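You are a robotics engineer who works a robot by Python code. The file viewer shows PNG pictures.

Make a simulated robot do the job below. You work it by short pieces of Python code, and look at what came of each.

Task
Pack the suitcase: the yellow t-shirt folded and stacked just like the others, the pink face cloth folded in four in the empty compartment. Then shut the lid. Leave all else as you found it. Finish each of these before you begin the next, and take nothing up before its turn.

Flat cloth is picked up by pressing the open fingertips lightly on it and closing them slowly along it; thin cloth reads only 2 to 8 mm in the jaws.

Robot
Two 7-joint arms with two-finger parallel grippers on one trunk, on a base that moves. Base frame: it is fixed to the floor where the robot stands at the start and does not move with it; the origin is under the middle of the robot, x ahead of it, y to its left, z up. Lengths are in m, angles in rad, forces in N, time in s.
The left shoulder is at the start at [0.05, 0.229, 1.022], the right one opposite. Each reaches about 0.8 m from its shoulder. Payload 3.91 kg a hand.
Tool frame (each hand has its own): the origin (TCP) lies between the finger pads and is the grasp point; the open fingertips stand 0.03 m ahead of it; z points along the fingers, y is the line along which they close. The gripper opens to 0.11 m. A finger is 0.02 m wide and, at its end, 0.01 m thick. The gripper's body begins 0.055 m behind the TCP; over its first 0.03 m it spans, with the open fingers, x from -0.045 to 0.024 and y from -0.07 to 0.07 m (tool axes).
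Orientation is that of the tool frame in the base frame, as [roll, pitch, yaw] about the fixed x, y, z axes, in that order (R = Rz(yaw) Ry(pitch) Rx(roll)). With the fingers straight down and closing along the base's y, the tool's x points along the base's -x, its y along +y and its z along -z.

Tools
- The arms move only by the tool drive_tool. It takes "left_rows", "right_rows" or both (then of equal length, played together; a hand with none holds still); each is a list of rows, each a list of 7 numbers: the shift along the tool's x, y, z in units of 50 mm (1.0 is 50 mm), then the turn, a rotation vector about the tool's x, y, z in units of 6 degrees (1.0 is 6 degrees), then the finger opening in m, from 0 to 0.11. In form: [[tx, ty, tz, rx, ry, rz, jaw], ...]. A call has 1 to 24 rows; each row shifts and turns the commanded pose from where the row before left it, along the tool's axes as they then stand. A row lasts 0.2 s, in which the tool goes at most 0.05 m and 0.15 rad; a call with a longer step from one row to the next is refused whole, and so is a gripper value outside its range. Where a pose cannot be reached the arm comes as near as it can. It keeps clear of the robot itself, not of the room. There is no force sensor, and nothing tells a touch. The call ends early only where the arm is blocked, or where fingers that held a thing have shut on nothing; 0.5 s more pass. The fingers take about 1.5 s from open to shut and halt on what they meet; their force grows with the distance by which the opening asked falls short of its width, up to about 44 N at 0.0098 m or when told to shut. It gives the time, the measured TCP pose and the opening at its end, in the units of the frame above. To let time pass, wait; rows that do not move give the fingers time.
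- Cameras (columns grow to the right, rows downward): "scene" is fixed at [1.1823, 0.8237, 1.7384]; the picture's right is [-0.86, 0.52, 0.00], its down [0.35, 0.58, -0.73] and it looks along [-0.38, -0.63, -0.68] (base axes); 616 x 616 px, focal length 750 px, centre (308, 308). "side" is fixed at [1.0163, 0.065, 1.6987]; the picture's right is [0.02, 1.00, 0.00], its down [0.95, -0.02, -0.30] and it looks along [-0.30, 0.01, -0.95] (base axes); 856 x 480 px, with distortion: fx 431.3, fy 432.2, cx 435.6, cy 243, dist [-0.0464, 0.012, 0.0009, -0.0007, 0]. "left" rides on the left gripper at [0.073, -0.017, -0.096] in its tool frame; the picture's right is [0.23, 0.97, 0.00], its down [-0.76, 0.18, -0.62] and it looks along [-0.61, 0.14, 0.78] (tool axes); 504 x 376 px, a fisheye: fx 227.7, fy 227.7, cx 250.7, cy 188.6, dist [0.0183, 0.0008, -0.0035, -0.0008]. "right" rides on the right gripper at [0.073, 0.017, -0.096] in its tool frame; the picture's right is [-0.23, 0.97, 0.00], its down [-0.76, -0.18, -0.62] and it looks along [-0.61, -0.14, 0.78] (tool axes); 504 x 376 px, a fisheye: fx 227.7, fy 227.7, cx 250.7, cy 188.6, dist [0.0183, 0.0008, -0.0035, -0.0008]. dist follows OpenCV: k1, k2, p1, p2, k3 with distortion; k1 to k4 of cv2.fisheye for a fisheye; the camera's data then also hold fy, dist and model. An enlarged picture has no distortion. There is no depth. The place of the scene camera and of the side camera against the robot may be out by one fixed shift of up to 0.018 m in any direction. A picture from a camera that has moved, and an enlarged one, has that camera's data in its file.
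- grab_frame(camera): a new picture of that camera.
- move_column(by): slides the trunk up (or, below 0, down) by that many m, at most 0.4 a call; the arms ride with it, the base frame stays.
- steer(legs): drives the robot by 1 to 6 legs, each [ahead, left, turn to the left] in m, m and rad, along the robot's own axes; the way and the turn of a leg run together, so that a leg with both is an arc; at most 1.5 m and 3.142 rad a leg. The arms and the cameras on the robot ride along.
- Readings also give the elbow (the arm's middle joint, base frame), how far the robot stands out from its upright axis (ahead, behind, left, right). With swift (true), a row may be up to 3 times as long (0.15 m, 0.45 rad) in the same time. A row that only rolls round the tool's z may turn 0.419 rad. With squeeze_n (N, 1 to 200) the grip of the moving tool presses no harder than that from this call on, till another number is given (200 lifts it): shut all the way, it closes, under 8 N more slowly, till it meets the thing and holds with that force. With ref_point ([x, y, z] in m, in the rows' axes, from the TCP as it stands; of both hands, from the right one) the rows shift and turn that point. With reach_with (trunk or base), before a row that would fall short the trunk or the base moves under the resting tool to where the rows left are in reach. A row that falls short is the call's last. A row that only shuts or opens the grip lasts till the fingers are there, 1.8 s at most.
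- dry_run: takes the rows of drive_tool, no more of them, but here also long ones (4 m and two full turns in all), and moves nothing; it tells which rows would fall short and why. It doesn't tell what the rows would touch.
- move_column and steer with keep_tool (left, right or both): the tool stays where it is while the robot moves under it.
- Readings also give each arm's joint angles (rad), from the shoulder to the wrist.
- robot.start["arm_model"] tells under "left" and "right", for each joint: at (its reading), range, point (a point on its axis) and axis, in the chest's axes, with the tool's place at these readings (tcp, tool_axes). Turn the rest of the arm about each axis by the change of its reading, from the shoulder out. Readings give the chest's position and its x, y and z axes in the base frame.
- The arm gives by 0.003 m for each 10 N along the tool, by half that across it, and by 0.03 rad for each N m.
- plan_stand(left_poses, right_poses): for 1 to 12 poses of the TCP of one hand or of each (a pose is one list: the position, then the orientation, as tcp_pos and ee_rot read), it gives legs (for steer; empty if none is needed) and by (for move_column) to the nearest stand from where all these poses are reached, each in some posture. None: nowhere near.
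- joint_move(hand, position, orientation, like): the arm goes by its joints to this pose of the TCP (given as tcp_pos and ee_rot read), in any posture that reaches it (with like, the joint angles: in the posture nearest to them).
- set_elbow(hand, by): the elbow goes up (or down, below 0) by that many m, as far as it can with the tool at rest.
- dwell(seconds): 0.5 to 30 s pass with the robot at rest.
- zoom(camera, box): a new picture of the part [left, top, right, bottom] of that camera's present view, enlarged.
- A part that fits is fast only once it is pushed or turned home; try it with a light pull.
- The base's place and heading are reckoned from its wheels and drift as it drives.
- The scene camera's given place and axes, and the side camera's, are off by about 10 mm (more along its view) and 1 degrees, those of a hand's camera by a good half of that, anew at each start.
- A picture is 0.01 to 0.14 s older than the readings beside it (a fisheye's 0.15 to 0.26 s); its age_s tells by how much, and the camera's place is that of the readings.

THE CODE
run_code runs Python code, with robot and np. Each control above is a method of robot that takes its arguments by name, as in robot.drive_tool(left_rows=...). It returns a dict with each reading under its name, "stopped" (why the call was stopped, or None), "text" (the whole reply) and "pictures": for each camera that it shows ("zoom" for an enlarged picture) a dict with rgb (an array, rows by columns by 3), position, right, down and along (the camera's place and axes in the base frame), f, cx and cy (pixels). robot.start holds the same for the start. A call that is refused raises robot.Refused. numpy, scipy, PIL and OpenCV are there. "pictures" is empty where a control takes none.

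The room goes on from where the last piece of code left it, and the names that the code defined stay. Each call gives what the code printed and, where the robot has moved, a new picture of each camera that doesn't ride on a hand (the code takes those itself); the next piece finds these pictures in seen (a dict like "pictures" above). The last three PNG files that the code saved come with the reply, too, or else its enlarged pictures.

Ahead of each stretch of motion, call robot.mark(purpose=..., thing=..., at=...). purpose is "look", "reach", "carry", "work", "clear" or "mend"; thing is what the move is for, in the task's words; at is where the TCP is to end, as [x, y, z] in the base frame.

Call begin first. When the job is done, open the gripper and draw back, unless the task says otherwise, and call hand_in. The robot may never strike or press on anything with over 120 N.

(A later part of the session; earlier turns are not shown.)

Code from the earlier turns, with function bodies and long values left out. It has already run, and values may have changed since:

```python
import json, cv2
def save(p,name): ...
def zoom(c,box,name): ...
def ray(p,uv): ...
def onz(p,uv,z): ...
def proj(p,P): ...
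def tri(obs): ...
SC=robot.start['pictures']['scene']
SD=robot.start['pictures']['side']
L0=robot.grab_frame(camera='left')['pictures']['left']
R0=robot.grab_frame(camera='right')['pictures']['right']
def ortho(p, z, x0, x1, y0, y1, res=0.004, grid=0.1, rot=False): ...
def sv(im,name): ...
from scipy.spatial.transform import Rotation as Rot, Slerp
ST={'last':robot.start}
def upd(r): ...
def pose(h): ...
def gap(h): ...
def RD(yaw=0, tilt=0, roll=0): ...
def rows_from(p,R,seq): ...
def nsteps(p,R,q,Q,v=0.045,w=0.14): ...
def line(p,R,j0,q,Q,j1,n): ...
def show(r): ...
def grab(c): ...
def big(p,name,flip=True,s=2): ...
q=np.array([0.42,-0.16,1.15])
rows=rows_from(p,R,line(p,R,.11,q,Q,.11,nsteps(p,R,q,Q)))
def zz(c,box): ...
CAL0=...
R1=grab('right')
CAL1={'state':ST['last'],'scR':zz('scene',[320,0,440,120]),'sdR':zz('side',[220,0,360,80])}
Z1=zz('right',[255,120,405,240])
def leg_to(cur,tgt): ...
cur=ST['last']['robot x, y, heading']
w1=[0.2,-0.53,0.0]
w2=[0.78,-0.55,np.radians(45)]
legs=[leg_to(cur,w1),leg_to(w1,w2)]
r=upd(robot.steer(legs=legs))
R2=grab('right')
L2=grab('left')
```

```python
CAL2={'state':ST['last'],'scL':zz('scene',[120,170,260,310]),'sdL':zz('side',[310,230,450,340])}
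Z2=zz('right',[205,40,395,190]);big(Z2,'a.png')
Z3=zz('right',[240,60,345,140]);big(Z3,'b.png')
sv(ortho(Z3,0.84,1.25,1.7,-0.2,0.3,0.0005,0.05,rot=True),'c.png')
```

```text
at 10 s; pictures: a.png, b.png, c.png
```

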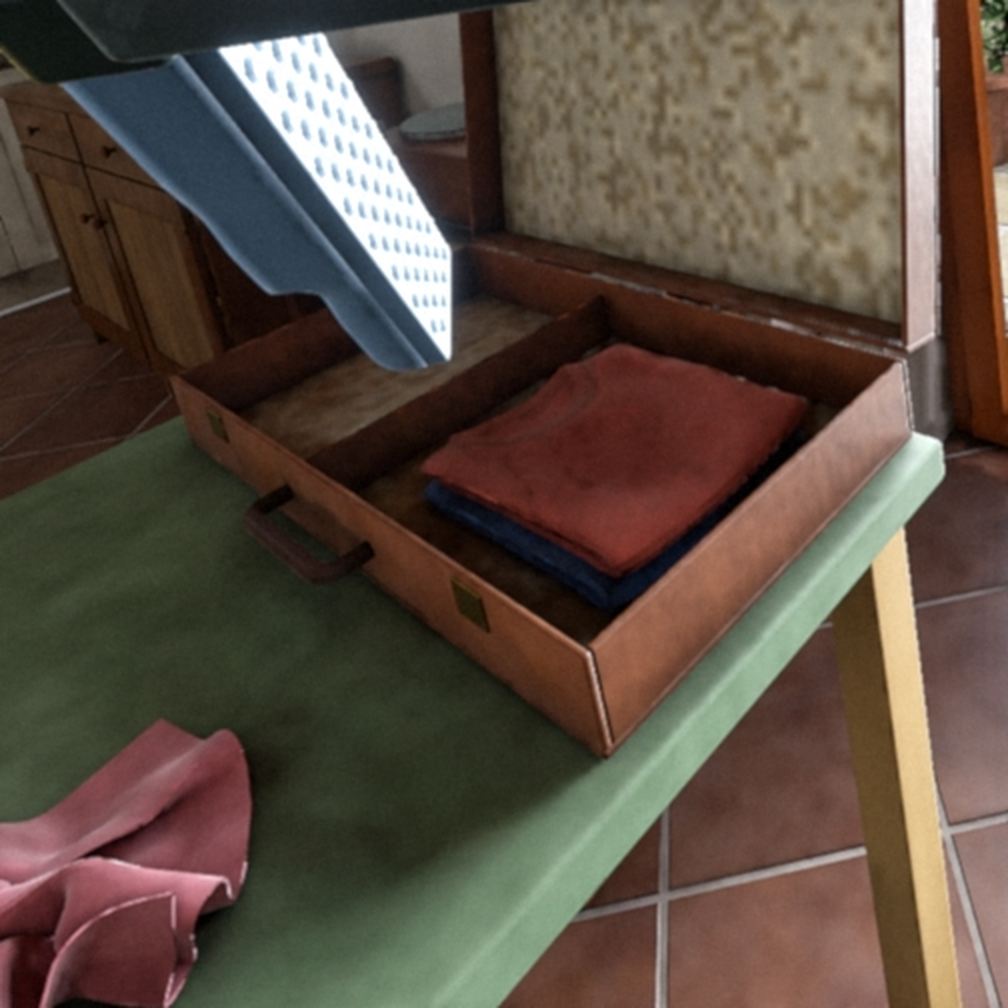

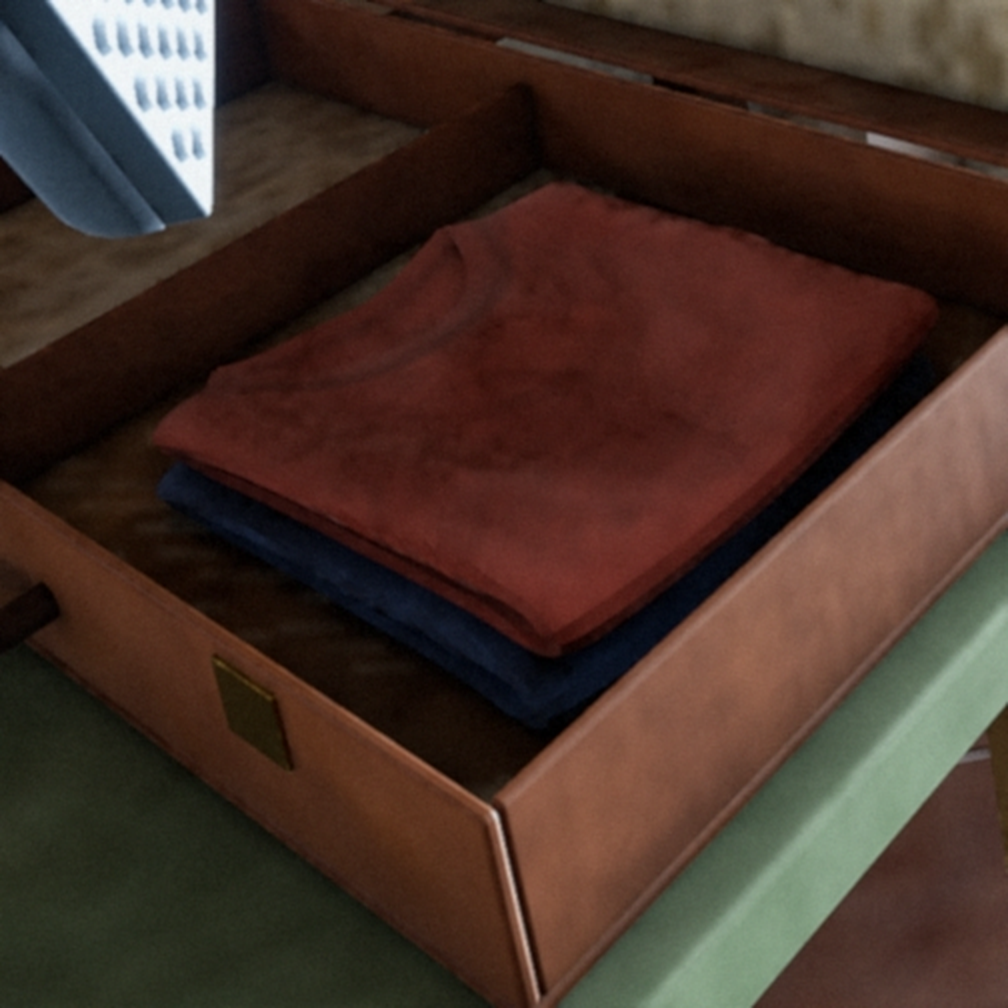

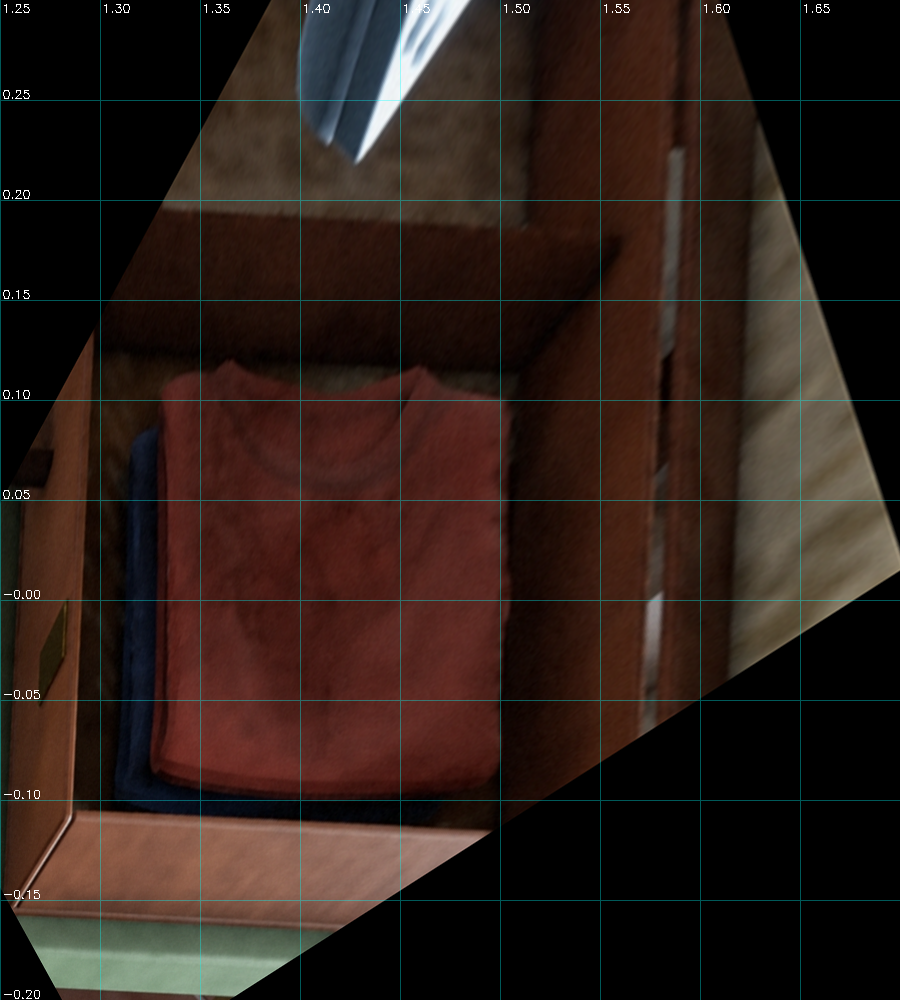

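```python
def enh(im,g=1.0):
    f=im.astype(np.float32).mean(2)
    lo=cv2.GaussianBlur(f,(0,0),25)
    h=cv2.GaussianBlur(f,(0,0),1.5)/np.maximum(lo,1)
    return np.clip(128+(h-1)*600*g,0,255).astype(np.uint8)
def zavg(c,box,n=6):
    ps=[zz(c,box) for i in range(n)]
    p=dict(ps[0]);p['rgb']=np.mean([x['rgb'].astype(float) for x in ps],0).astype(np.uint8);return p
Z4=zavg('right',[272,78,334,132])
im=ortho(Z4,0.84,1.3,1.53,-0.12,0.14,0.0003,None,rot=True)
sv(np.clip(im*2.2,0,255).astype(np.uint8),'a.png');sv(enh(im),'b.png')
Z5=zavg('side',[500,200,620,300])
im=ortho(Z5,0.8,0.645,0.875,0.15,0.41,0.0003,None,rot=True);sv(im,'c.png')
```

```text
at 10 s; pictures: a.png, b.png, c.png
```

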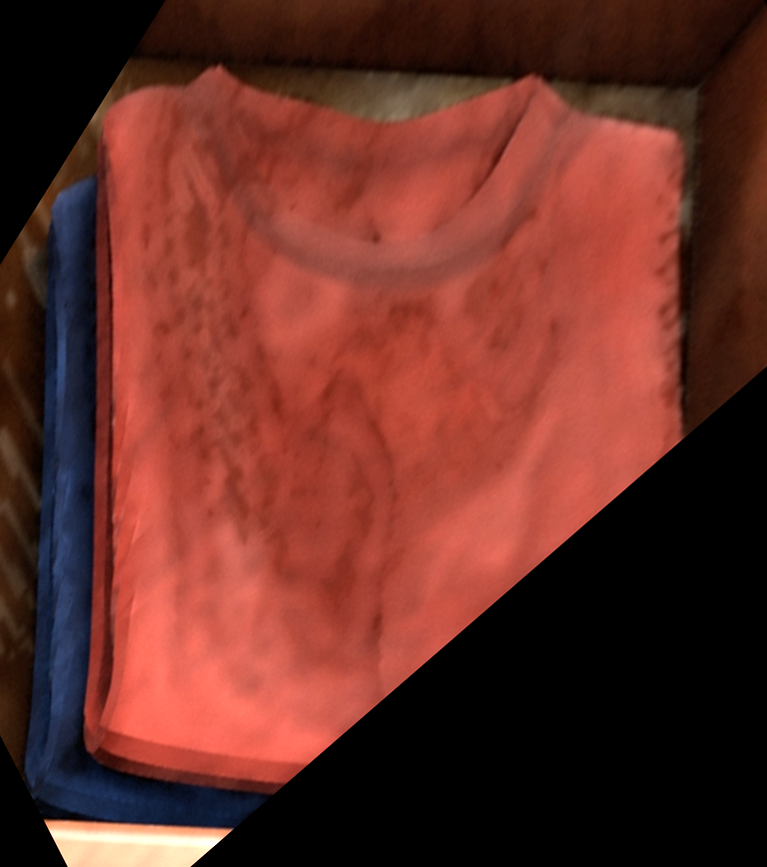

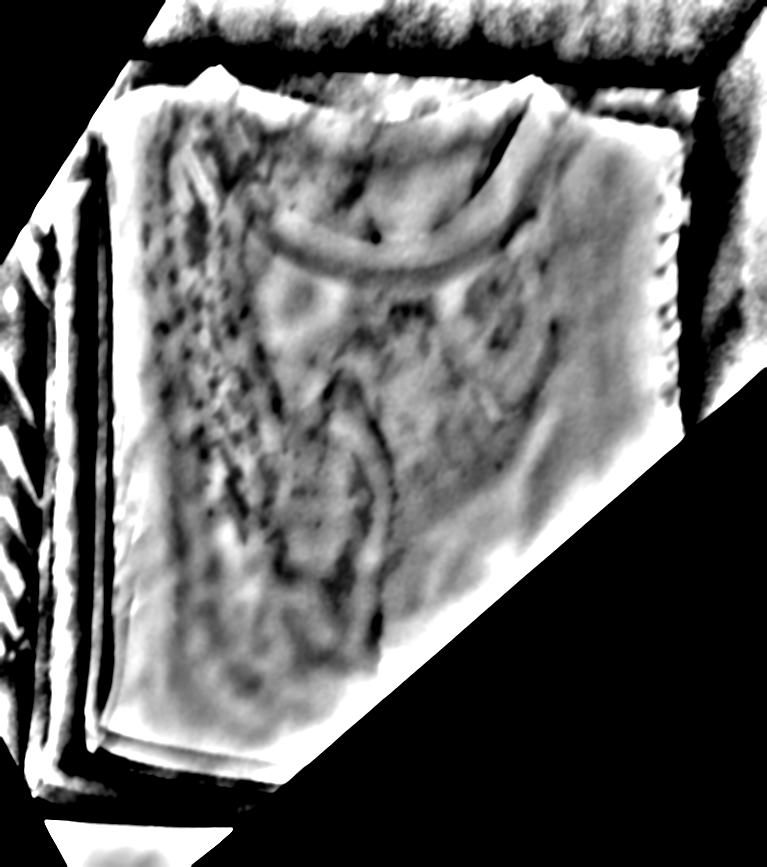

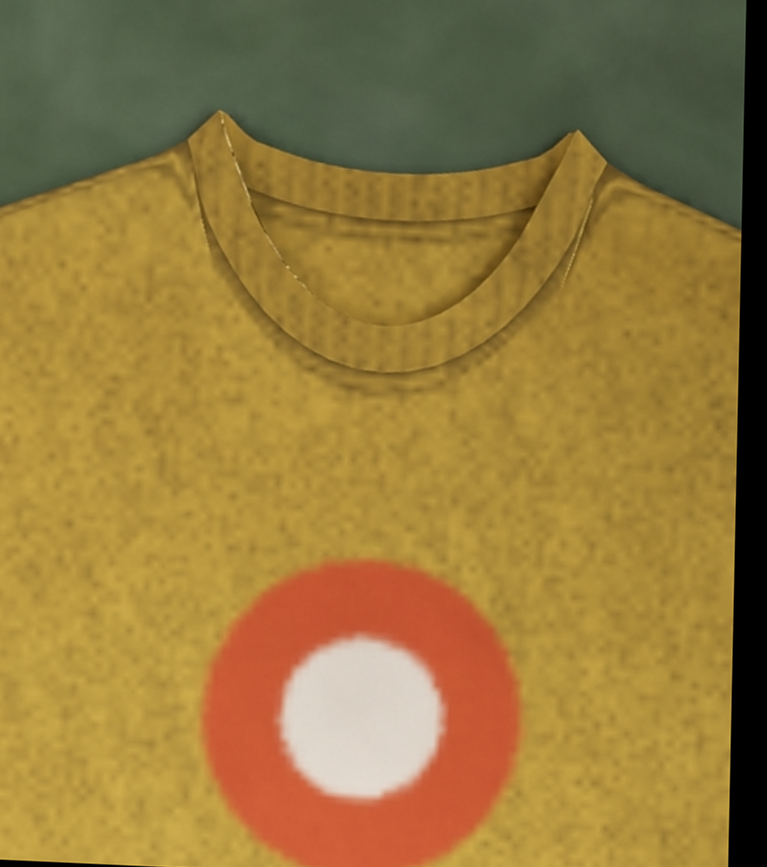

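```python
import time
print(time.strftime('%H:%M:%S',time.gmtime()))
Z=zavg('left',[190,30,260,95],3);big(Z,'a.png')
Z=zavg('left',[245,180,315,245],3);big(Z,'b.png')
Z=zavg('scene',[150,310,250,410],3);big(Z,'c.png',flip=False,s=1)
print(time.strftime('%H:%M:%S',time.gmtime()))
```

```text
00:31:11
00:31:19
at 10 s; pictures: a.png, b.png, c.png
```

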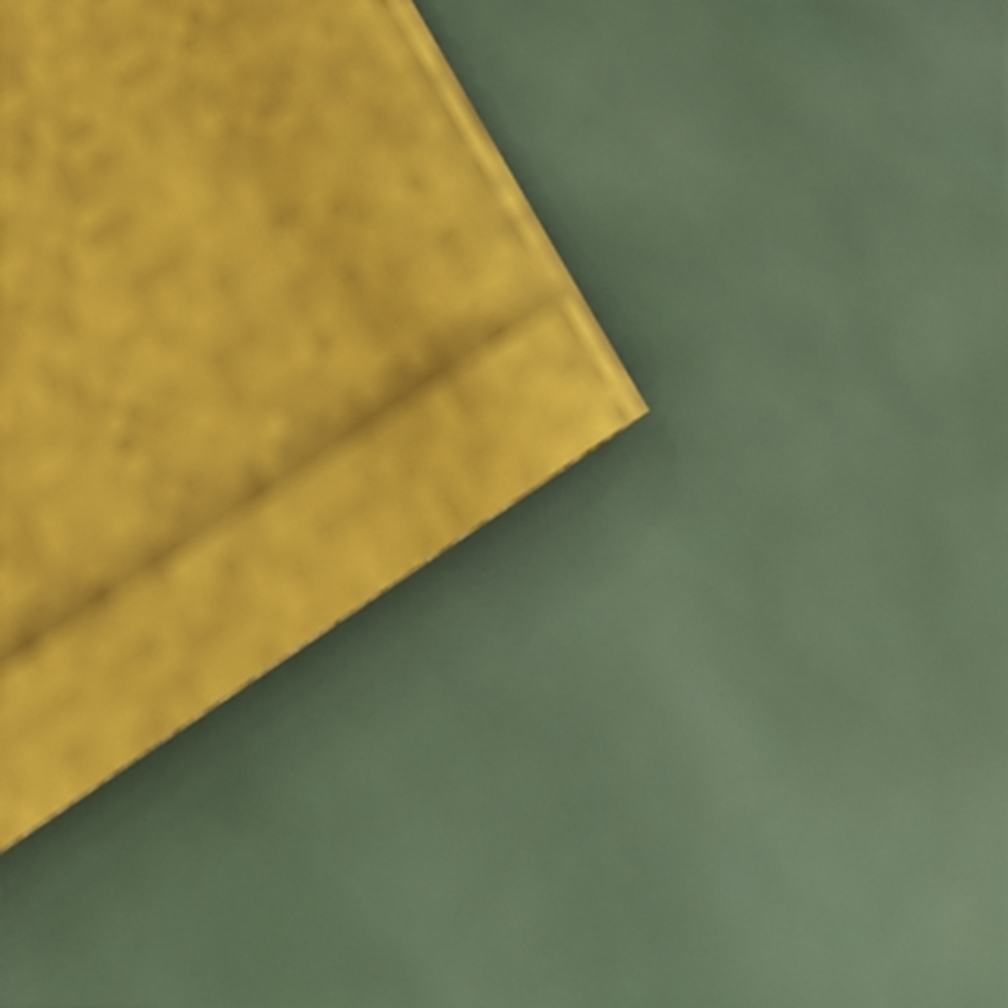

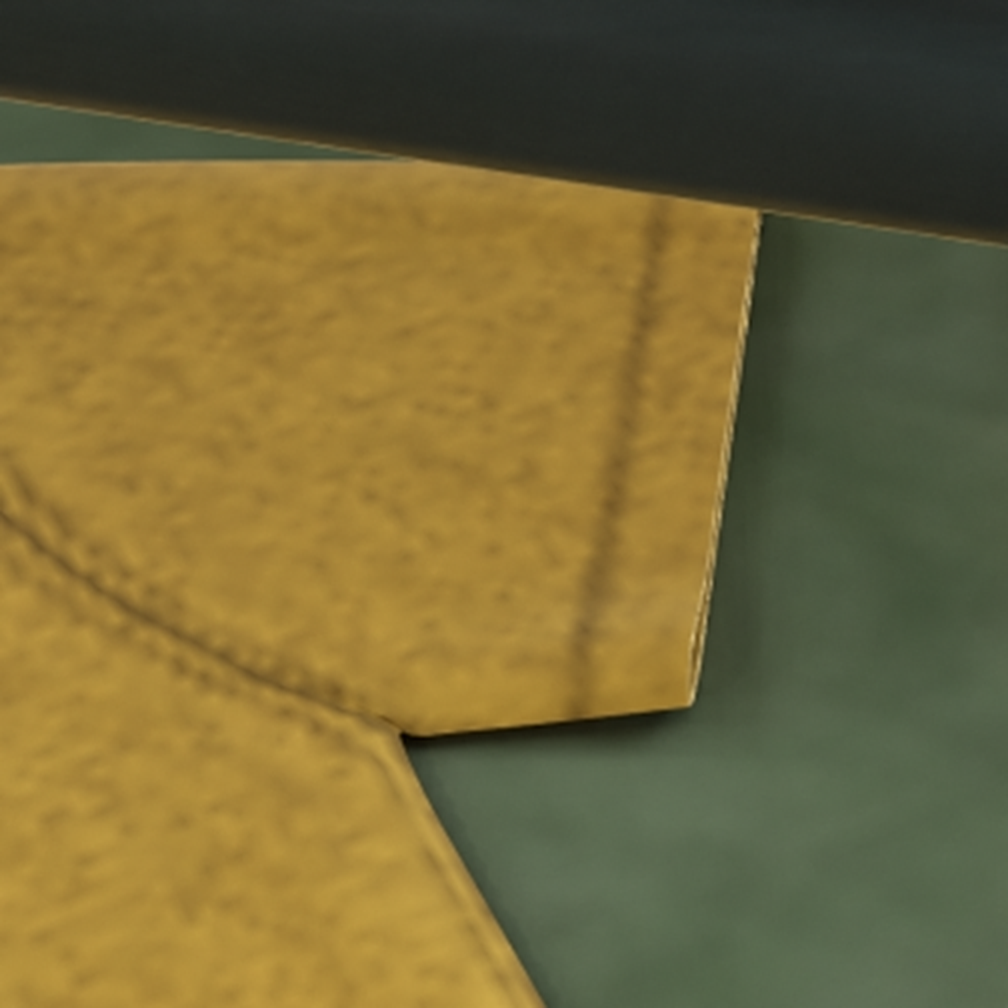

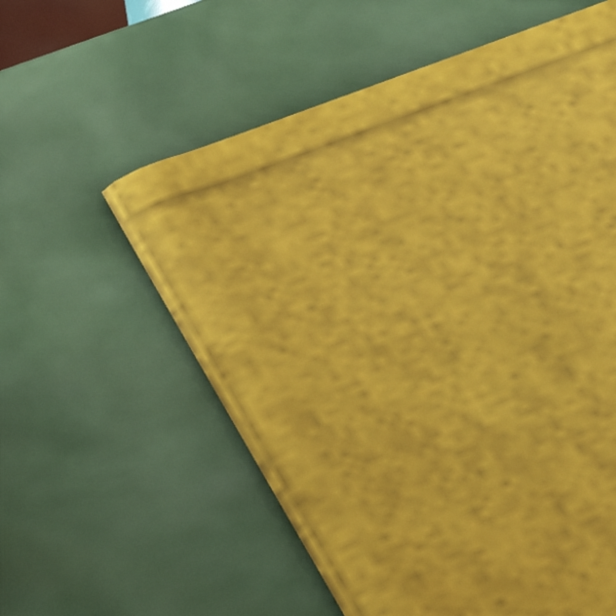

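```python
SC2=seen['scene'];SD2=seen['side']
ims=[ortho(p,0.80,0.42,1.32,-0.2,0.55,0.002,0.1,rot=True) for p in (SD,SC,L0,R0,R1,L2)]
sv(np.vstack([np.hstack(ims[:3]),np.hstack(ims[3:])]),'a.png')
ims=[ortho(p,0.0,-0.3,2.4,-1.6,0.65,0.006,0.5,rot=True) for p in (SD,SC,R0,R1,R2,L2)]
sv(np.vstack([np.hstack(ims[:3]),np.hstack(ims[3:])]),'b.png')
def tiles(ps,n=3,s=440):
    ims=[]
    for p in ps:
        im=np.asarray(p['rgb']).astype(np.uint8);ims.append(im)
    H=max(i.shape[0] for i in ims);W=max(i.shape[1] for i in ims)
    ims=[np.pad(i,((0,H-i.shape[0]),(0,W-i.shape[1]),(0,0))) for i in ims]
    while len(ims)%n: ims.append(np.zeros_like(ims[0]))
    return np.vstack([np.hstack(ims[i:i+n]) for i in range(0,len(ims),n)])
def tips(st,h):
    p=np.array(st[h+'_tcp_pos']);R=Rot.from_euler('xyz',st[h+'_ee_rot']);g=st[h+'_finger_gap']/2
    return p+R.apply([[0,-g-0.003,0.03],[0,g+0.003,0.03]])
out=[]
for C,k,h in [(CAL0,'scR','right'),(CAL0,'scL','left'),(CAL1,'scR','right'),(CAL2,'scL','left')]:
    p=dict(C[k]);im=np.ascontiguousarray(p['rgb']).astype(np.uint8).copy();uv=proj(p,tips(C['state'],h));print(k,uv)
    for u in uv: cv2.circle(im,tuple(int(round(x)) for x in u),3,(255,0,0),-1)
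    p['rgb']=im;out.append(p)
sv(tiles(out,2),'c.png')
```

```text
scR [[298.1261 382.5654]
 [489.8588 540.5236]]
scL [[192.1106 376.0071]
 [485.4145 613.1508]]
scR [[224.6074 392.439 ]
 [420.7778 528.1694]]
scL [[252.6253 463.6038]
 [569.6589 512.8335]]
at 10 s; pictures: a.png, b.png, c.png
```

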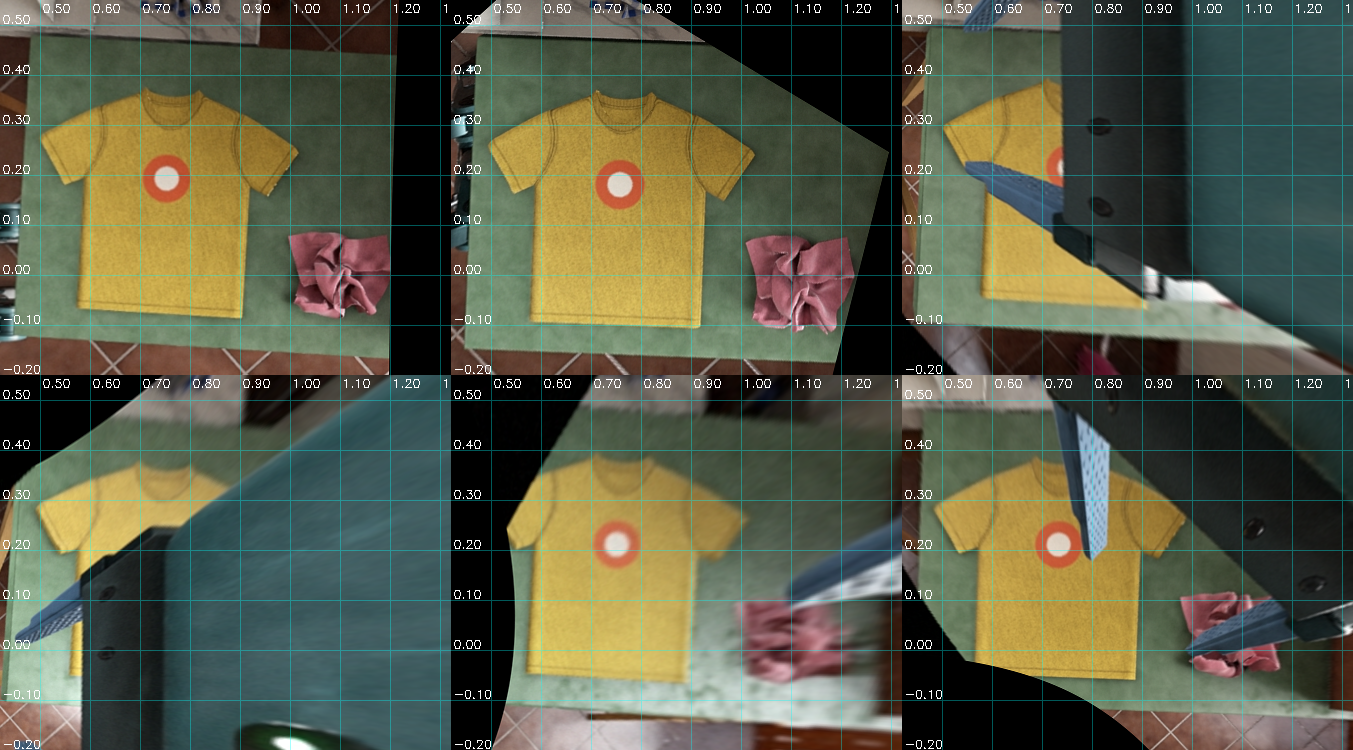

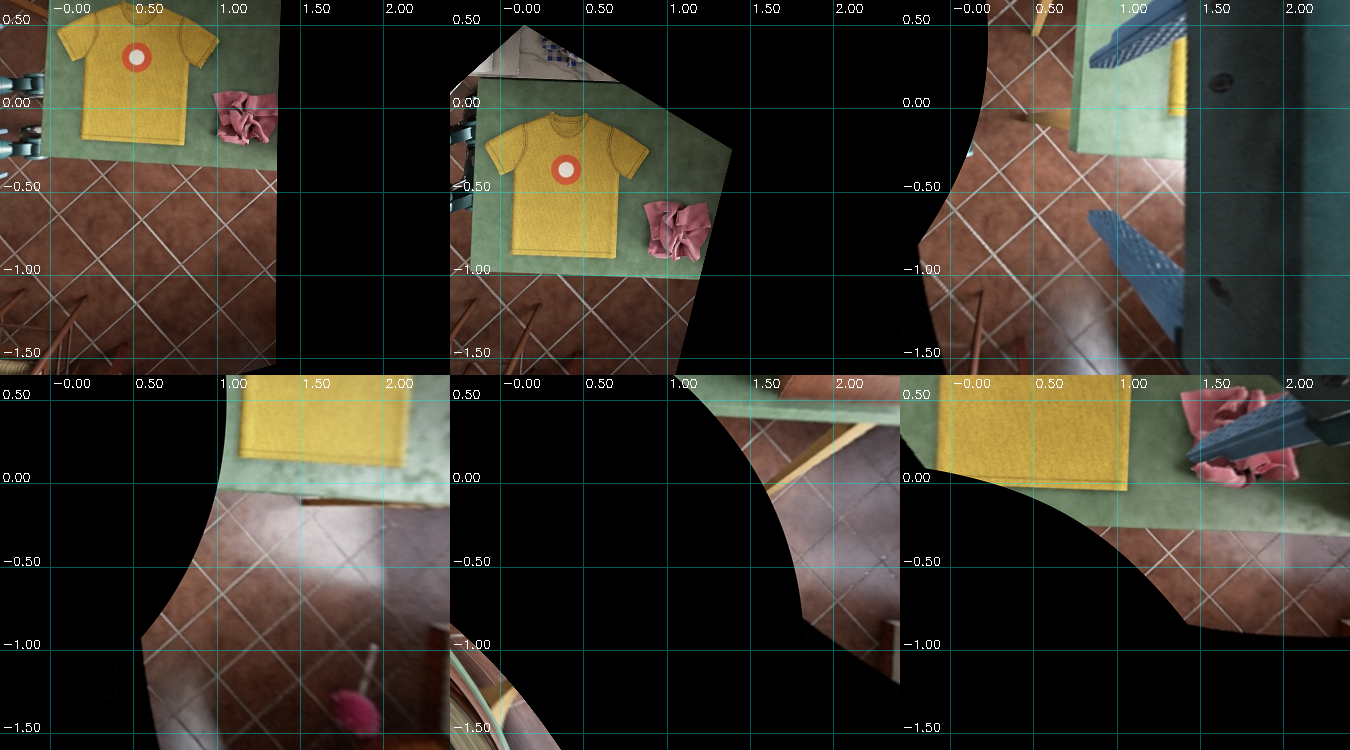

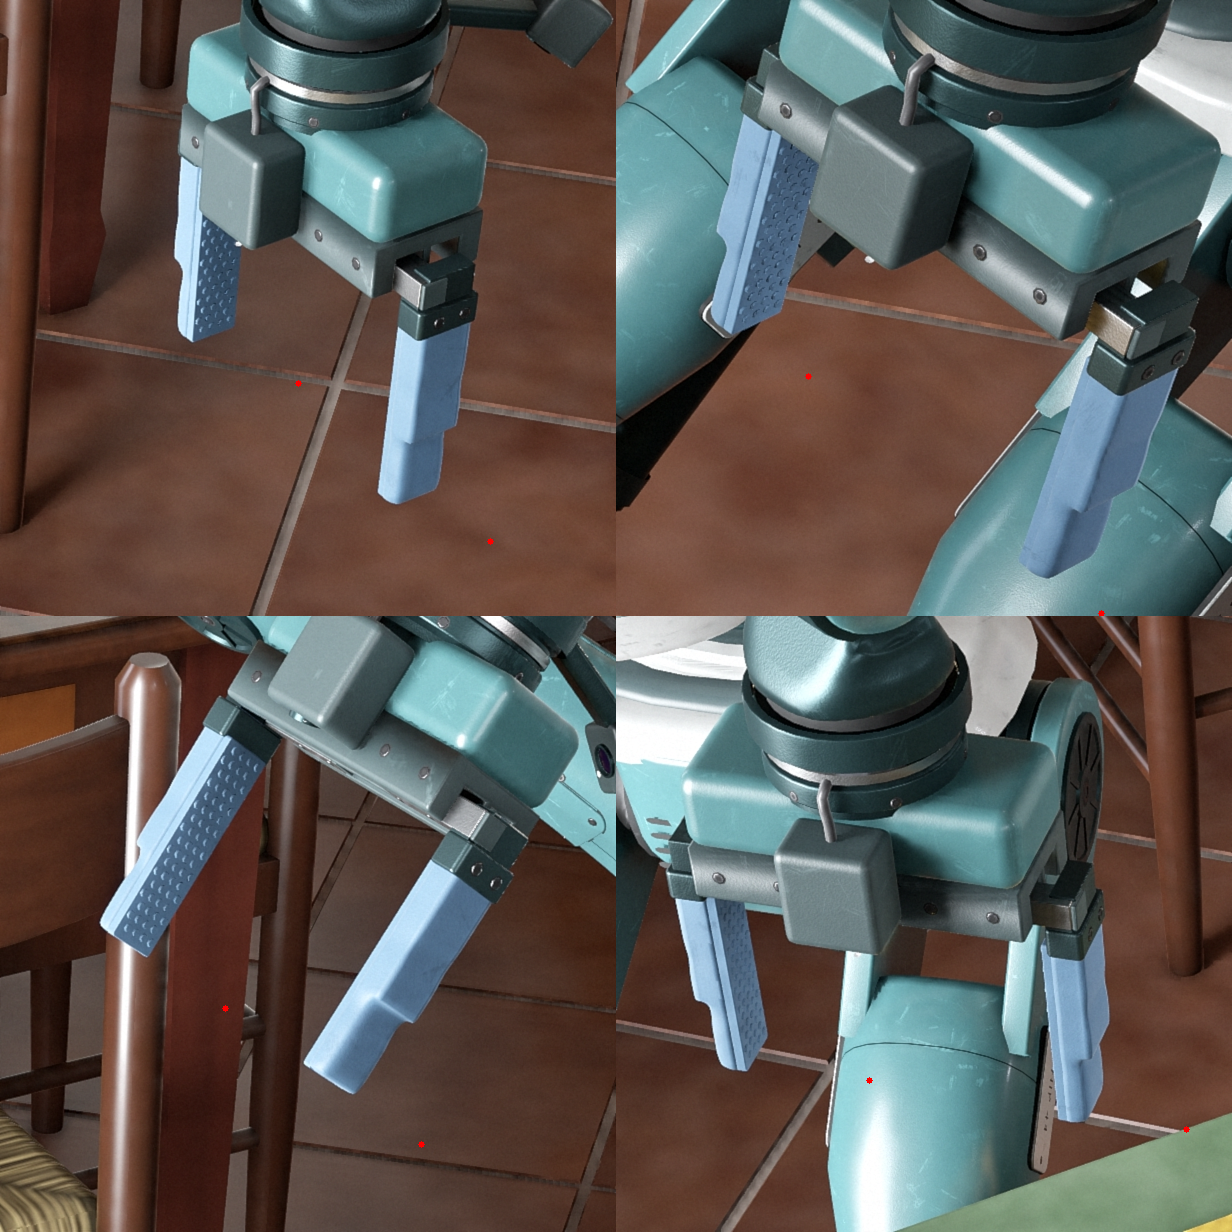

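```python
from scipy.optimize import least_squares
def patch(p,c,z,half,res,gray=True):
    g=np.arange(-half,half+1)*res;X,Y=np.meshgrid(c[0]+g,c[1]-g)
    uv=proj(p,np.c_[X.ravel(),Y.ravel(),np.full(X.size,z)])
    H,W=p['rgb'].shape[:2]
    ok=(uv[:,0].min()>0)&(uv[:,0].max()<W-1)&(uv[:,1].min()>0)&(uv[:,1].max()<H-1)
    im=cv2.remap(np.asarray(p['rgb']).astype(np.uint8),uv[:,0].reshape(X.shape).astype(np.float32),uv[:,1].reshape(X.shape).astype(np.float32),cv2.INTER_CUBIC)
    return im,ok
def feat(im,kind):
    f=im.astype(np.float32)
    if kind=='floor':
        g=f.mean(2);return cv2.GaussianBlur(g,(0,0),1.5)/np.maximum(cv2.GaussianBlur(g,(0,0),8),1)
    s=f.sum(2)+1
    return cv2.GaussianBlur((f[...,0]-f[...,2])/s,(0,0),1.0)
def match(ref,p,c,z,kind,half,res,srch,c0=None):
    t,ok=patch(ref,c,z,half,res)
    if not ok: return None
    c0=c if c0 is None else c0
    s,_=patch(p,c0,z,half+srch,res)
    m=cv2.matchTemplate(feat(s,kind),feat(t,kind),cv2.TM_CCOEFF_NORMED)
    _,mx,_,(i,j)=cv2.minMaxLoc(m)
    if i in(0,2*srch) or j in(0,2*srch): return None
    di=0.5*(m[j,i-1]-m[j,i+1])/(m[j,i-1]-2*m[j,i]+m[j,i+1]);dj=0.5*(m[j-1,i]-m[j+1,i])/(m[j-1,i]-2*m[j,i]+m[j+1,i])
    q=np.array([c0[0]+(i+di-srch)*res,c0[1]-(j+dj-srch)*res,z])
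    if not patch(p,q,z,half,res)[1]: return None
    return proj(p,q)[0],mx,q
VIEWS={'SC':(SC,'scene',0),'SD':(SD,'side',0),'L0':(L0,'left',0),'R0':(R0,'right',0),'R1':(R1,'right',0),'L2':(L2,'left',1),'R2':(R2,'right',1)}
OBS=[];PTS={}
sp={'dot':(492.5,249.5),'hemN':(376,178),'hemF':(363,322),'slN1':(521,146),'slN2':(482,165),'slF1':(527,376),'slF2':(481,345),'colN':(573,231),'colF':(577,279),'pitF':(488,327)}
for k,uv in sp.items():
    c=onz(SD,uv,0.8)[0];PTS[k]=('shirt',c);OBS.append(('SD',k,np.array(uv,float),0.5))
    for v,(p,_,_) in VIEWS.items():
        if v in('SD','R2'): continue
        m=match(SD,p,c,0.8,'shirt',55 if k=='dot' else 24,0.001,38)
        if m and m[1]>0.9: OBS.append((v,k,m[0],0.5));print(k,v,round(m[1],3),(m[2]-c)[:2])
# floor crossings by a synthetic cross
def cross(half,res,ang):
    g=np.arange(-half,half+1)*res;X,Y=np.meshgrid(g,-g)
    a=X*np.cos(ang)+Y*np.sin(ang);b=-X*np.sin(ang)+Y*np.cos(ang)
    return np.maximum(np.exp(-(a/0.008)**2),np.exp(-(b/0.008)**2)).astype(np.float32)
ang=np.radians(42.5);T=0.357;o=np.array([0.55,-0.665]);ea=np.array([np.cos(ang),np.sin(ang)]);eb=np.array([-ea[1],ea[0]])
FL=[]
VIEWS['SC2']=(SC2,'scene',0);VIEWS['SD2']=(SD2,'side',0)
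for i in range(-6,7):
  for j in range(-6,7):
    c=o+T*(i*ea+j*eb)
    for v,(p,_,_) in VIEWS.items():
        d=np.r_[c,0]-p['position']
        if d@p['along']/np.linalg.norm(d)<0.5 or np.linalg.norm(d)>3.0: continue
        s,_=patch(p,c,0,25+25,0.003)
        m=cv2.matchTemplate(feat(s,'floor'),cross(25,0.003,ang),cv2.TM_CCOEFF_NORMED)
        _,mx,_,(a,b)=cv2.minMaxLoc(m)
        if mx<0.8 or a in(0,50) or b in (0,50): continue
        da=0.5*(m[b,a-1]-m[b,a+1])/(m[b,a-1]-2*m[b,a]+m[b,a+1]);db=0.5*(m[b-1,a]-m[b+1,a])/(m[b-1,a]-2*m[b,a]+m[b+1,a])
        q=np.array([c[0]+(a+da-25)*0.003,c[1]-(b+db-25)*0.003,0])
        FL.append((v,i,j,proj(p,q)[0],mx,q))
from collections import Counter
print(Counter(f[0] for f in FL))
sv(tiles([CAL0['sdR'],CAL0['sdL'],CAL1['sdR'],CAL2['sdL']],2),'a.png')
```

```text
dot SC 0.99 [ 0.0045 -0.012 ]
dot R1 0.973 [-0.0018  0.0182]
hemN SC 0.998 [ 0.0039 -0.0265]
hemN L0 0.993 [0.0032 0.0213]
hemN R0 0.961 [-0.0159  0.0165]
hemN R1 0.996 [-0.0038  0.0199]
hemF SC 0.998 [ 0.0138 -0.0198]
hemF L0 0.963 [-0.0002  0.0178]
hemF R1 0.984 [-0.0141  0.0204]
hemF L2 0.997 [-0.0182  0.027 ]
slN1 SC 0.994 [-0.0059 -0.0137]
slN1 L0 0.991 [0.0019 0.0204]
slN1 R0 0.99 [-0.0099  0.0073]
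slN1 L2 0.99 [-0.0164  0.0091]
slN2 SC 0.996 [-0.0038 -0.0165]
slN2 R0 0.986 [-0.0118  0.0091]
slN2 L2 0.996 [-0.0153  0.0111]
slF1 SC 0.993 [ 0.0113 -0.0048]
slF1 R1 0.958 [0.0047 0.02  ]
slF1 L2 0.971 [-0.0259  0.0214]
slF2 SC 0.994 [ 0.0109 -0.0089]
slF2 R1 0.971 [-0.004   0.0156]
slF2 L2 0.993 [-0.023   0.0233]
colN SC 0.991 [ 0.0003 -0.0055]
colN L0 0.993 [-0.0029  0.019 ]
colN R0 0.973 [-0.0132  0.0047]
colN R1 0.975 [-0.0003  0.0202]
colN L2 0.983 [-0.0221  0.0127]
colF SC 0.995 [ 0.0038 -0.0037]
colF R0 0.964 [-0.0163  0.0054]
colF R1 0.962 [-0.0013  0.0219]
colF L2 0.936 [ 0.0363 -0.0104]
pitF SC 0.994 [ 0.0099 -0.0079]
pitF R1 0.945 [-0.0079  0.0151]
pitF L2 0.996 [-0.0228  0.0228]
Counter({'SD': 20, 'R0': 13, 'SD2': 11, 'R1': 8, 'SC': 5, 'L0': 5, 'L2': 3, 'SC2': 2})
at 10 s; pictures: a.png
```

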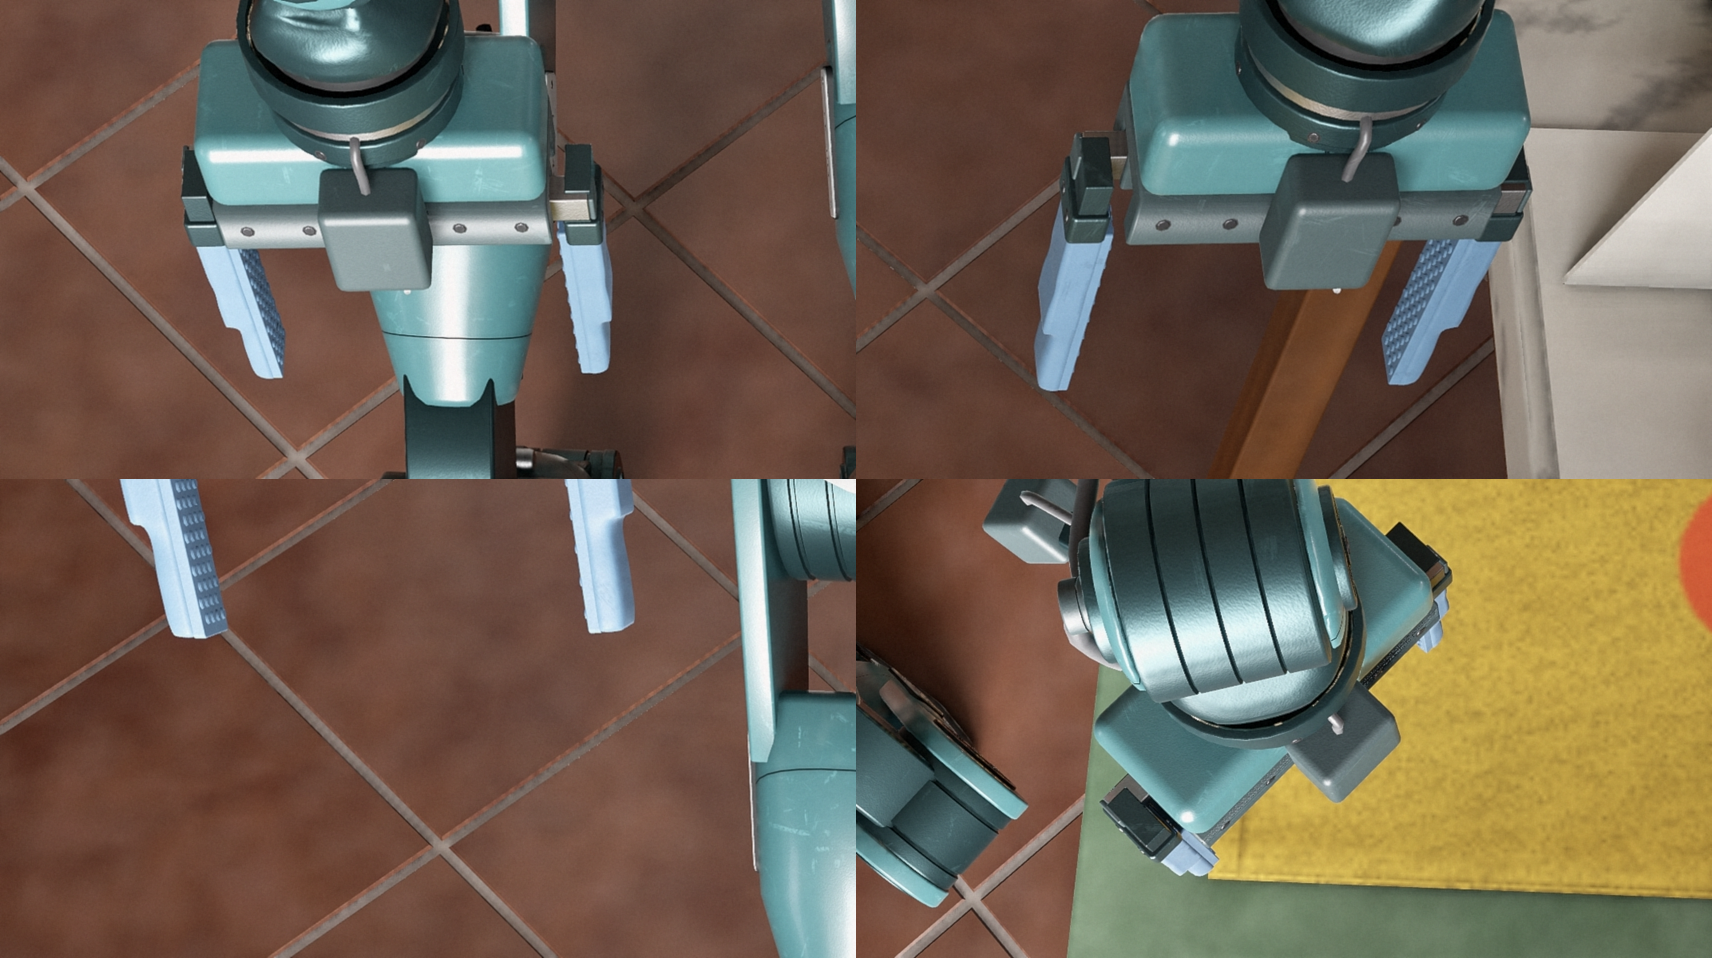

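```python
FZ=[zz('left',[155,120,205,170]),zz('left',[310,155,360,205]),zz('right',[150,145,200,195]),zz('right',[310,115,360,165])]
out=[]
for p,h,s in zip(FZ,['left','left','right','right'],[-1,1,-1,1]):
    P,R=pose(h);uv=proj(p,P+R.apply([[0.01,s*0.055,0.03],[-0.01,s*0.055,0.03]]));print(uv)
    im=np.ascontiguousarray(p['rgb']).astype(np.uint8).copy()
    for u in uv: cv2.circle(im,tuple(int(round(x)) for x in u),3,(255,0,0),-1)
    out.append({'rgb':im})
sv(tiles(out,2),'a.png')
```

```text
[[133.4813 104.1268]
 [136.367  349.2677]]
[[220.1932 103.2455]
 [111.8725 300.6352]]
[[195.9601 182.0058]
 [304.5303 380.8521]]
[[232.3184 149.9492]
 [229.3052 393.844 ]]
at 10 s; pictures: a.png
```

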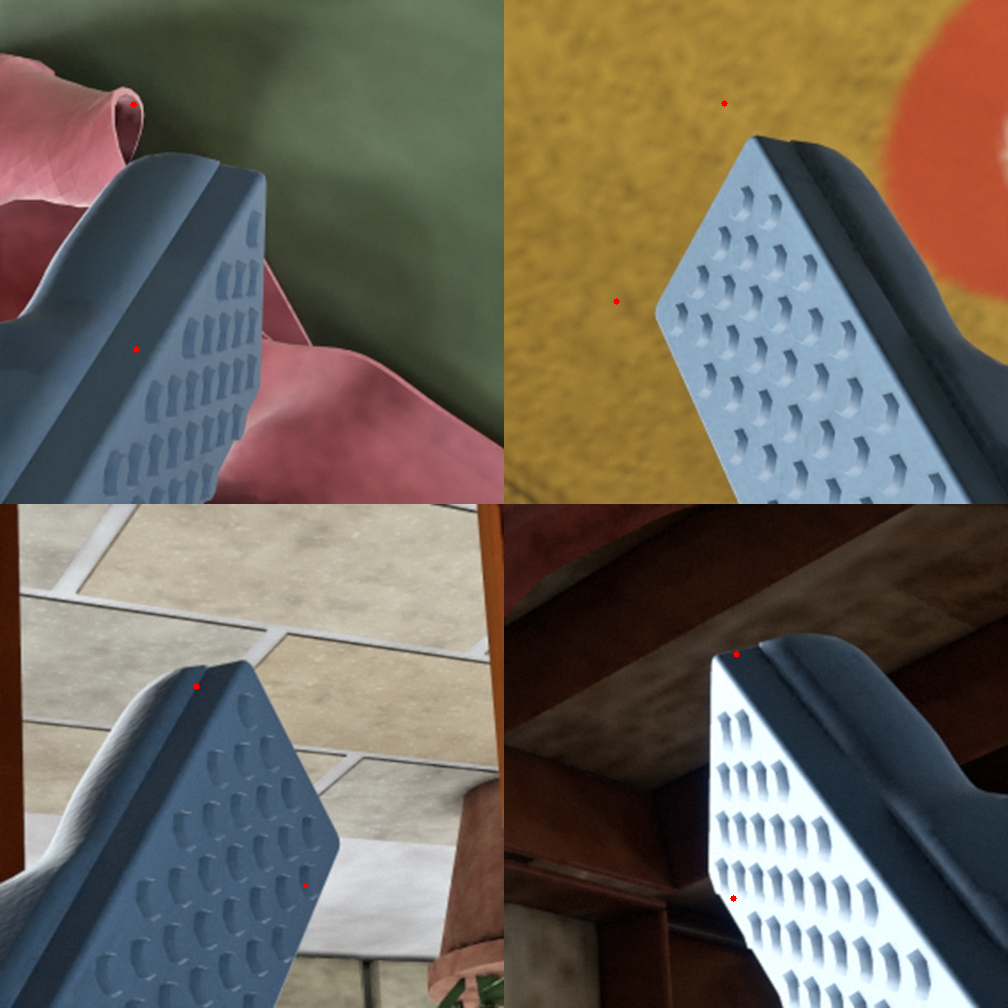

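```python
def corr(p,c6,dr=None):
    # c6: shift and rotation in the camera's own axes; dr: (dx,dy,dth) told frame -> world
    R=np.array([p['right'],p['down'],p['along']],float).T
    U,_,Vt=np.linalg.svd(R);R=U@Vt
    pos=np.asarray(p['position'])+R@c6[:3];R=R@Rot.from_rotvec(c6[3:]).as_matrix()
    if dr is not None:
        pos=t2w(pos,dr);R=Rot.from_euler('z',dr[2]).as_matrix()@R
    q=dict(p);q.update(position=pos,right=R[:,0],down=R[:,1],along=R[:,2]);return q
PIV=np.array([0.8,0,0])
def t2w(P,dr): return Rot.from_euler('z',dr[2]).apply(np.asarray(P,float)-PIV)+PIV+[dr[0],dr[1],0]
def w2t(P,dr): return Rot.from_euler('z',-dr[2]).apply(np.asarray(P,float)-PIV-[dr[0],dr[1],0])+PIV
stn=ST['last']
TIP=[(CAL0['scR'],'scene',CAL0['state'],'right',0,[(-1,-1,195,342),(1,-1,234,326),(-1,1,379,490)]),
(CAL0['scL'],'scene',CAL0['state'],'left',0,[(-1,-1,113,338),(1,-1,163,318),(-1,1,404,562)]),
(CAL1['scR'],'scene',CAL1['state'],'right',0,[(-1,-1,113,321),(1,-1,148,341),(-1,1,305,447)]),
(CAL2['scL'],'scene',CAL2['state'],'left',1,[(-1,-1,134,456),(1,-1,152,431),(-1,1,440,501)]),
(CAL0['sdR'],'side',CAL0['state'],'right',0,[(-1,-1,282,377),(-1,1,582,373)]),
(CAL0['sdL'],'side',CAL0['state'],'left',0,[(-1,-1,212,389),(-1,1,534,384)]),
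(CAL1['sdR'],'side',CAL1['state'],'right',0,[(-1,-1,208,159),(-1,1,589,154)]),
(FZ[0],'left',stn,'left',1,[(1,-1,265,174),(-1,-1,262,392)]),(FZ[1],'left',stn,'left',1,[(1,1,250,135),(-1,1,152,314)]),
(FZ[2],'right',stn,'right',1,[(1,-1,247,156),(-1,-1,340,339)]),(FZ[3],'right',stn,'right',1,[(1,1,209,152),(-1,1,205,370)])]
OBS=[o for o in OBS if not(o[0]=='L2' and o[1]=='colF')]
CAMS=['scene','side','left','right'];PK=list(PTS)
def unpack(x):
    C={c:x[6*i:6*i+6] for i,c in enumerate(CAMS)};dr=[np.zeros(3),x[24:27]];zt=x[27];fl=x[28:33];h=x[33:36];P={k:np.r_[x[36+2*i:38+2*i],zt] for i,k in enumerate(PK)}
    return C,dr,zt,fl,h,P
def res(x,pr=False):
    C,dr,zt,fl,h,P=unpack(x);r=[]
    V={v:corr(p,C[c],dr[s] if c in('left','right') else None) for v,(p,c,s) in VIEWS.items()}
    for v,k,uv,sg in OBS:
        e=(proj(V[v],P[k])[0]-uv);r+=list(e/(1.0 if v in('SC','SD') else 1.2))
        if pr and np.abs(e).max()>1.5: print(v,k,e)
    ea=np.array([np.cos(fl[2]),np.sin(fl[2])]);eb=np.array([-ea[1],ea[0]])
    for v,i,j,uv,mx,q in FL:
        e=proj(V[v],np.r_[fl[:2]+fl[3]*i*ea+fl[4]*j*eb,0])[0]-uv;r+=list(e/0.7)
        if pr and np.abs(e).max()>1.5: print(v,i,j,e)
    for p,c,st,hd,s,L in TIP:
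        hand=c in('left','right');pc=corr(p,C[c],None)
        for sx,sy,u,v in L:
            W=np.array(st[hd+'_tcp_pos'])+Rot.from_euler('xyz',st[hd+'_ee_rot']).apply([sx*h[0],sy*h[1],h[2]])
            if not hand: W=t2w(W,dr[s])
            e=(proj(pc,W)[0]-[u,v])/p['f']*np.linalg.norm(W-pc['position']);r+=list(e/(0.0005 if hand else 0.004))
            if pr: print(c,hd,e*1000)
    for c in CAMS:
        r+=list(C[c][:3]/(0.015 if c in('scene','side') else 0.005))+list(C[c][3:]/(0.017 if c in('scene','side') else 0.01))
    r+=list(dr[1]/0.03)+list((h-[0.01,0.055,0.03])/[0.003,0.003,0.001])
    return np.array(r)
x0=np.r_[np.zeros(27),0.8,0.55,-0.665,ang,T,T,0.009,0.053,0.03,np.concatenate([PTS[k][1][:2] for k in PK])]
sol=least_squares(res,x0,loss='soft_l1',x_scale=0.01);res(sol.x,True)
C,dr,zt,fl,hh,PP=unpack(sol.x);print(C,dr,zt,fl,hh);print(PP);print('sd zt',np.sqrt(np.linalg.inv(sol.jac.T@sol.jac)[27,27]))
```

```text
R0 hemN [-0.5158  1.9541]
L0 hemF [0.9037 1.8369]
L0 slN1 [ 0.4882 -3.2001]
scene right [ 0.2698 -0.6352]
scene right [ 1.2038 -0.4249]
scene right [0.4233 0.1836]
scene left [-3.1348 -0.3706]
scene left [-3.6456 -1.1442]
scene left [-5.2446  0.2859]
scene right [ 0.6611 -2.2815]
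scene right [ 0.5674 -1.4197]
scene right [-0.1806 -1.4575]
scene left [-1.5528  0.0801]
scene left [-0.675  -3.4046]
scene left [-0.1404  1.27  ]
side right [ 2.478  -1.6629]
side right [ 1.1616 -1.6943]
side left [0.1502 3.8494]
side left [-0.7209  4.1825]
side right [ 1.5374 -1.7622]
side right [ 1.3447 -1.4919]
left left [ 0.2273 -0.0308]
left left [-0.162  -0.2372]
left left [-0.1391  0.2797]
left left [-0.086   0.0875]
right right [-0.0531 -0.1264]
right right [ 0.0158 -0.1629]
right right [ 0.031  -0.0781]
right right [0.1097 0.1458]
{'scene': array([ 0.0096,  0.0075,  0.0303, -0.0048,  0.0167,  0.0097]), 'side': array([ 0.0141, -0.0016,  0.0064,  0.0098,  0.0005, -0.0039]), 'left': array([-0.0073,  0.0004, -0.0089,  0.0149,  0.005 ,  0.0086]), 'right': array([-0.0011,  0.0023, -0.0071, -0.0042,  0.0014, -0.0091])} [array([0., 0., 0.]), array([ 0.0082,  0.0024, -0.0141])] 0.8022991044629442 [ 0.5322 -0.6491  0.7292  0.3554  0.355 ] [0.0095 0.0548 0.0301]
{'dot': array([0.7425, 0.2082, 0.8023]), 'hemN': array([ 0.5679, -0.047 ,  0.8023]), 'hemF': array([ 0.8919, -0.0665,  0.8023]), 'slN1': array([0.49  , 0.2907, 0.8023]), 'slN2': array([0.5371, 0.1961, 0.8023]), 'slF1': array([1.0056, 0.2618, 0.8023]), 'slF2': array([0.943 , 0.1732, 0.8023]), 'colN': array([0.7033, 0.3888, 0.8023]), 'colF': array([0.8111, 0.3855, 0.8023]), 'pitF': array([0.9074, 0.1899, 0.8023])}
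sd zt 0.0013019181087366878
at 10 s; pictures: none, as the robot has not moved
```

```python
DR=[dr[0],dr[1]]
def W(p,c,s=None): return corr(p,C[c],DR[-1 if s is None else s] if c in('left','right') else None)
z1=W(Z1,'right',0);z2=W(Z2,'right',1);z3=W(Z3,'right',1)
def fl2(u,v,n=504,s=2): return (n-1-(u-0.5)/s,n-1-(v-0.5)/s)
for k,a,b in [('frontR bottom',(872,638),(607,757)),('frontR top',(862,574),(592,648)),('backR top',(864,484),(903,361)),('frontL top',(196,682),(171,375)),('frontL bot',(217,750),(190,440)),('red back near',(820,526),(808,403)),('table corner',(893,541),(942,443)),('latch',(748,609),(470,604)),('divider back top',(562,550),(603,294))]:
    print(k,tri([(z1,fl2(*a)),(z2,fl2(*b))]))
ZL=zz('left',[10,140,110,280]);big(ZL,'a.png');zl=W(ZL,'left',1)
ZS=zz('scene',[0,0,280,380]);save(ZS,'b.png')
ZD=zz('side',[0,100,360,420]);save(ZD,'c.png')
```

```text
frontR bottom (array([ 1.2776, -0.1332,  0.8027]), [0.0, 0.0])
frontR top (array([ 1.2826, -0.1333,  0.8583]), [0.0013, 0.0013])
backR top (array([ 1.5477, -0.1499,  0.863 ]), [0.001, 0.001])
frontL top (array([1.305 , 0.385 , 0.8621]), [0.0007, 0.0007])
frontL bot (array([1.3032, 0.3844, 0.8041]), [0.0003, 0.0003])
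red back near (array([ 1.5056, -0.099 ,  0.841 ]), [0.0012, 0.0012])
table corner (array([ 1.558 , -0.1681,  0.7962]), [0.0014, 0.0014])
latch (array([ 1.2804, -0.0397,  0.8459]), [0.0004, 0.0004])
divider back top (array([1.563 , 0.1586, 0.8479]), [0.0018, 0.0018])
at 10 s; pictures: a.png, b.png, c.png
```

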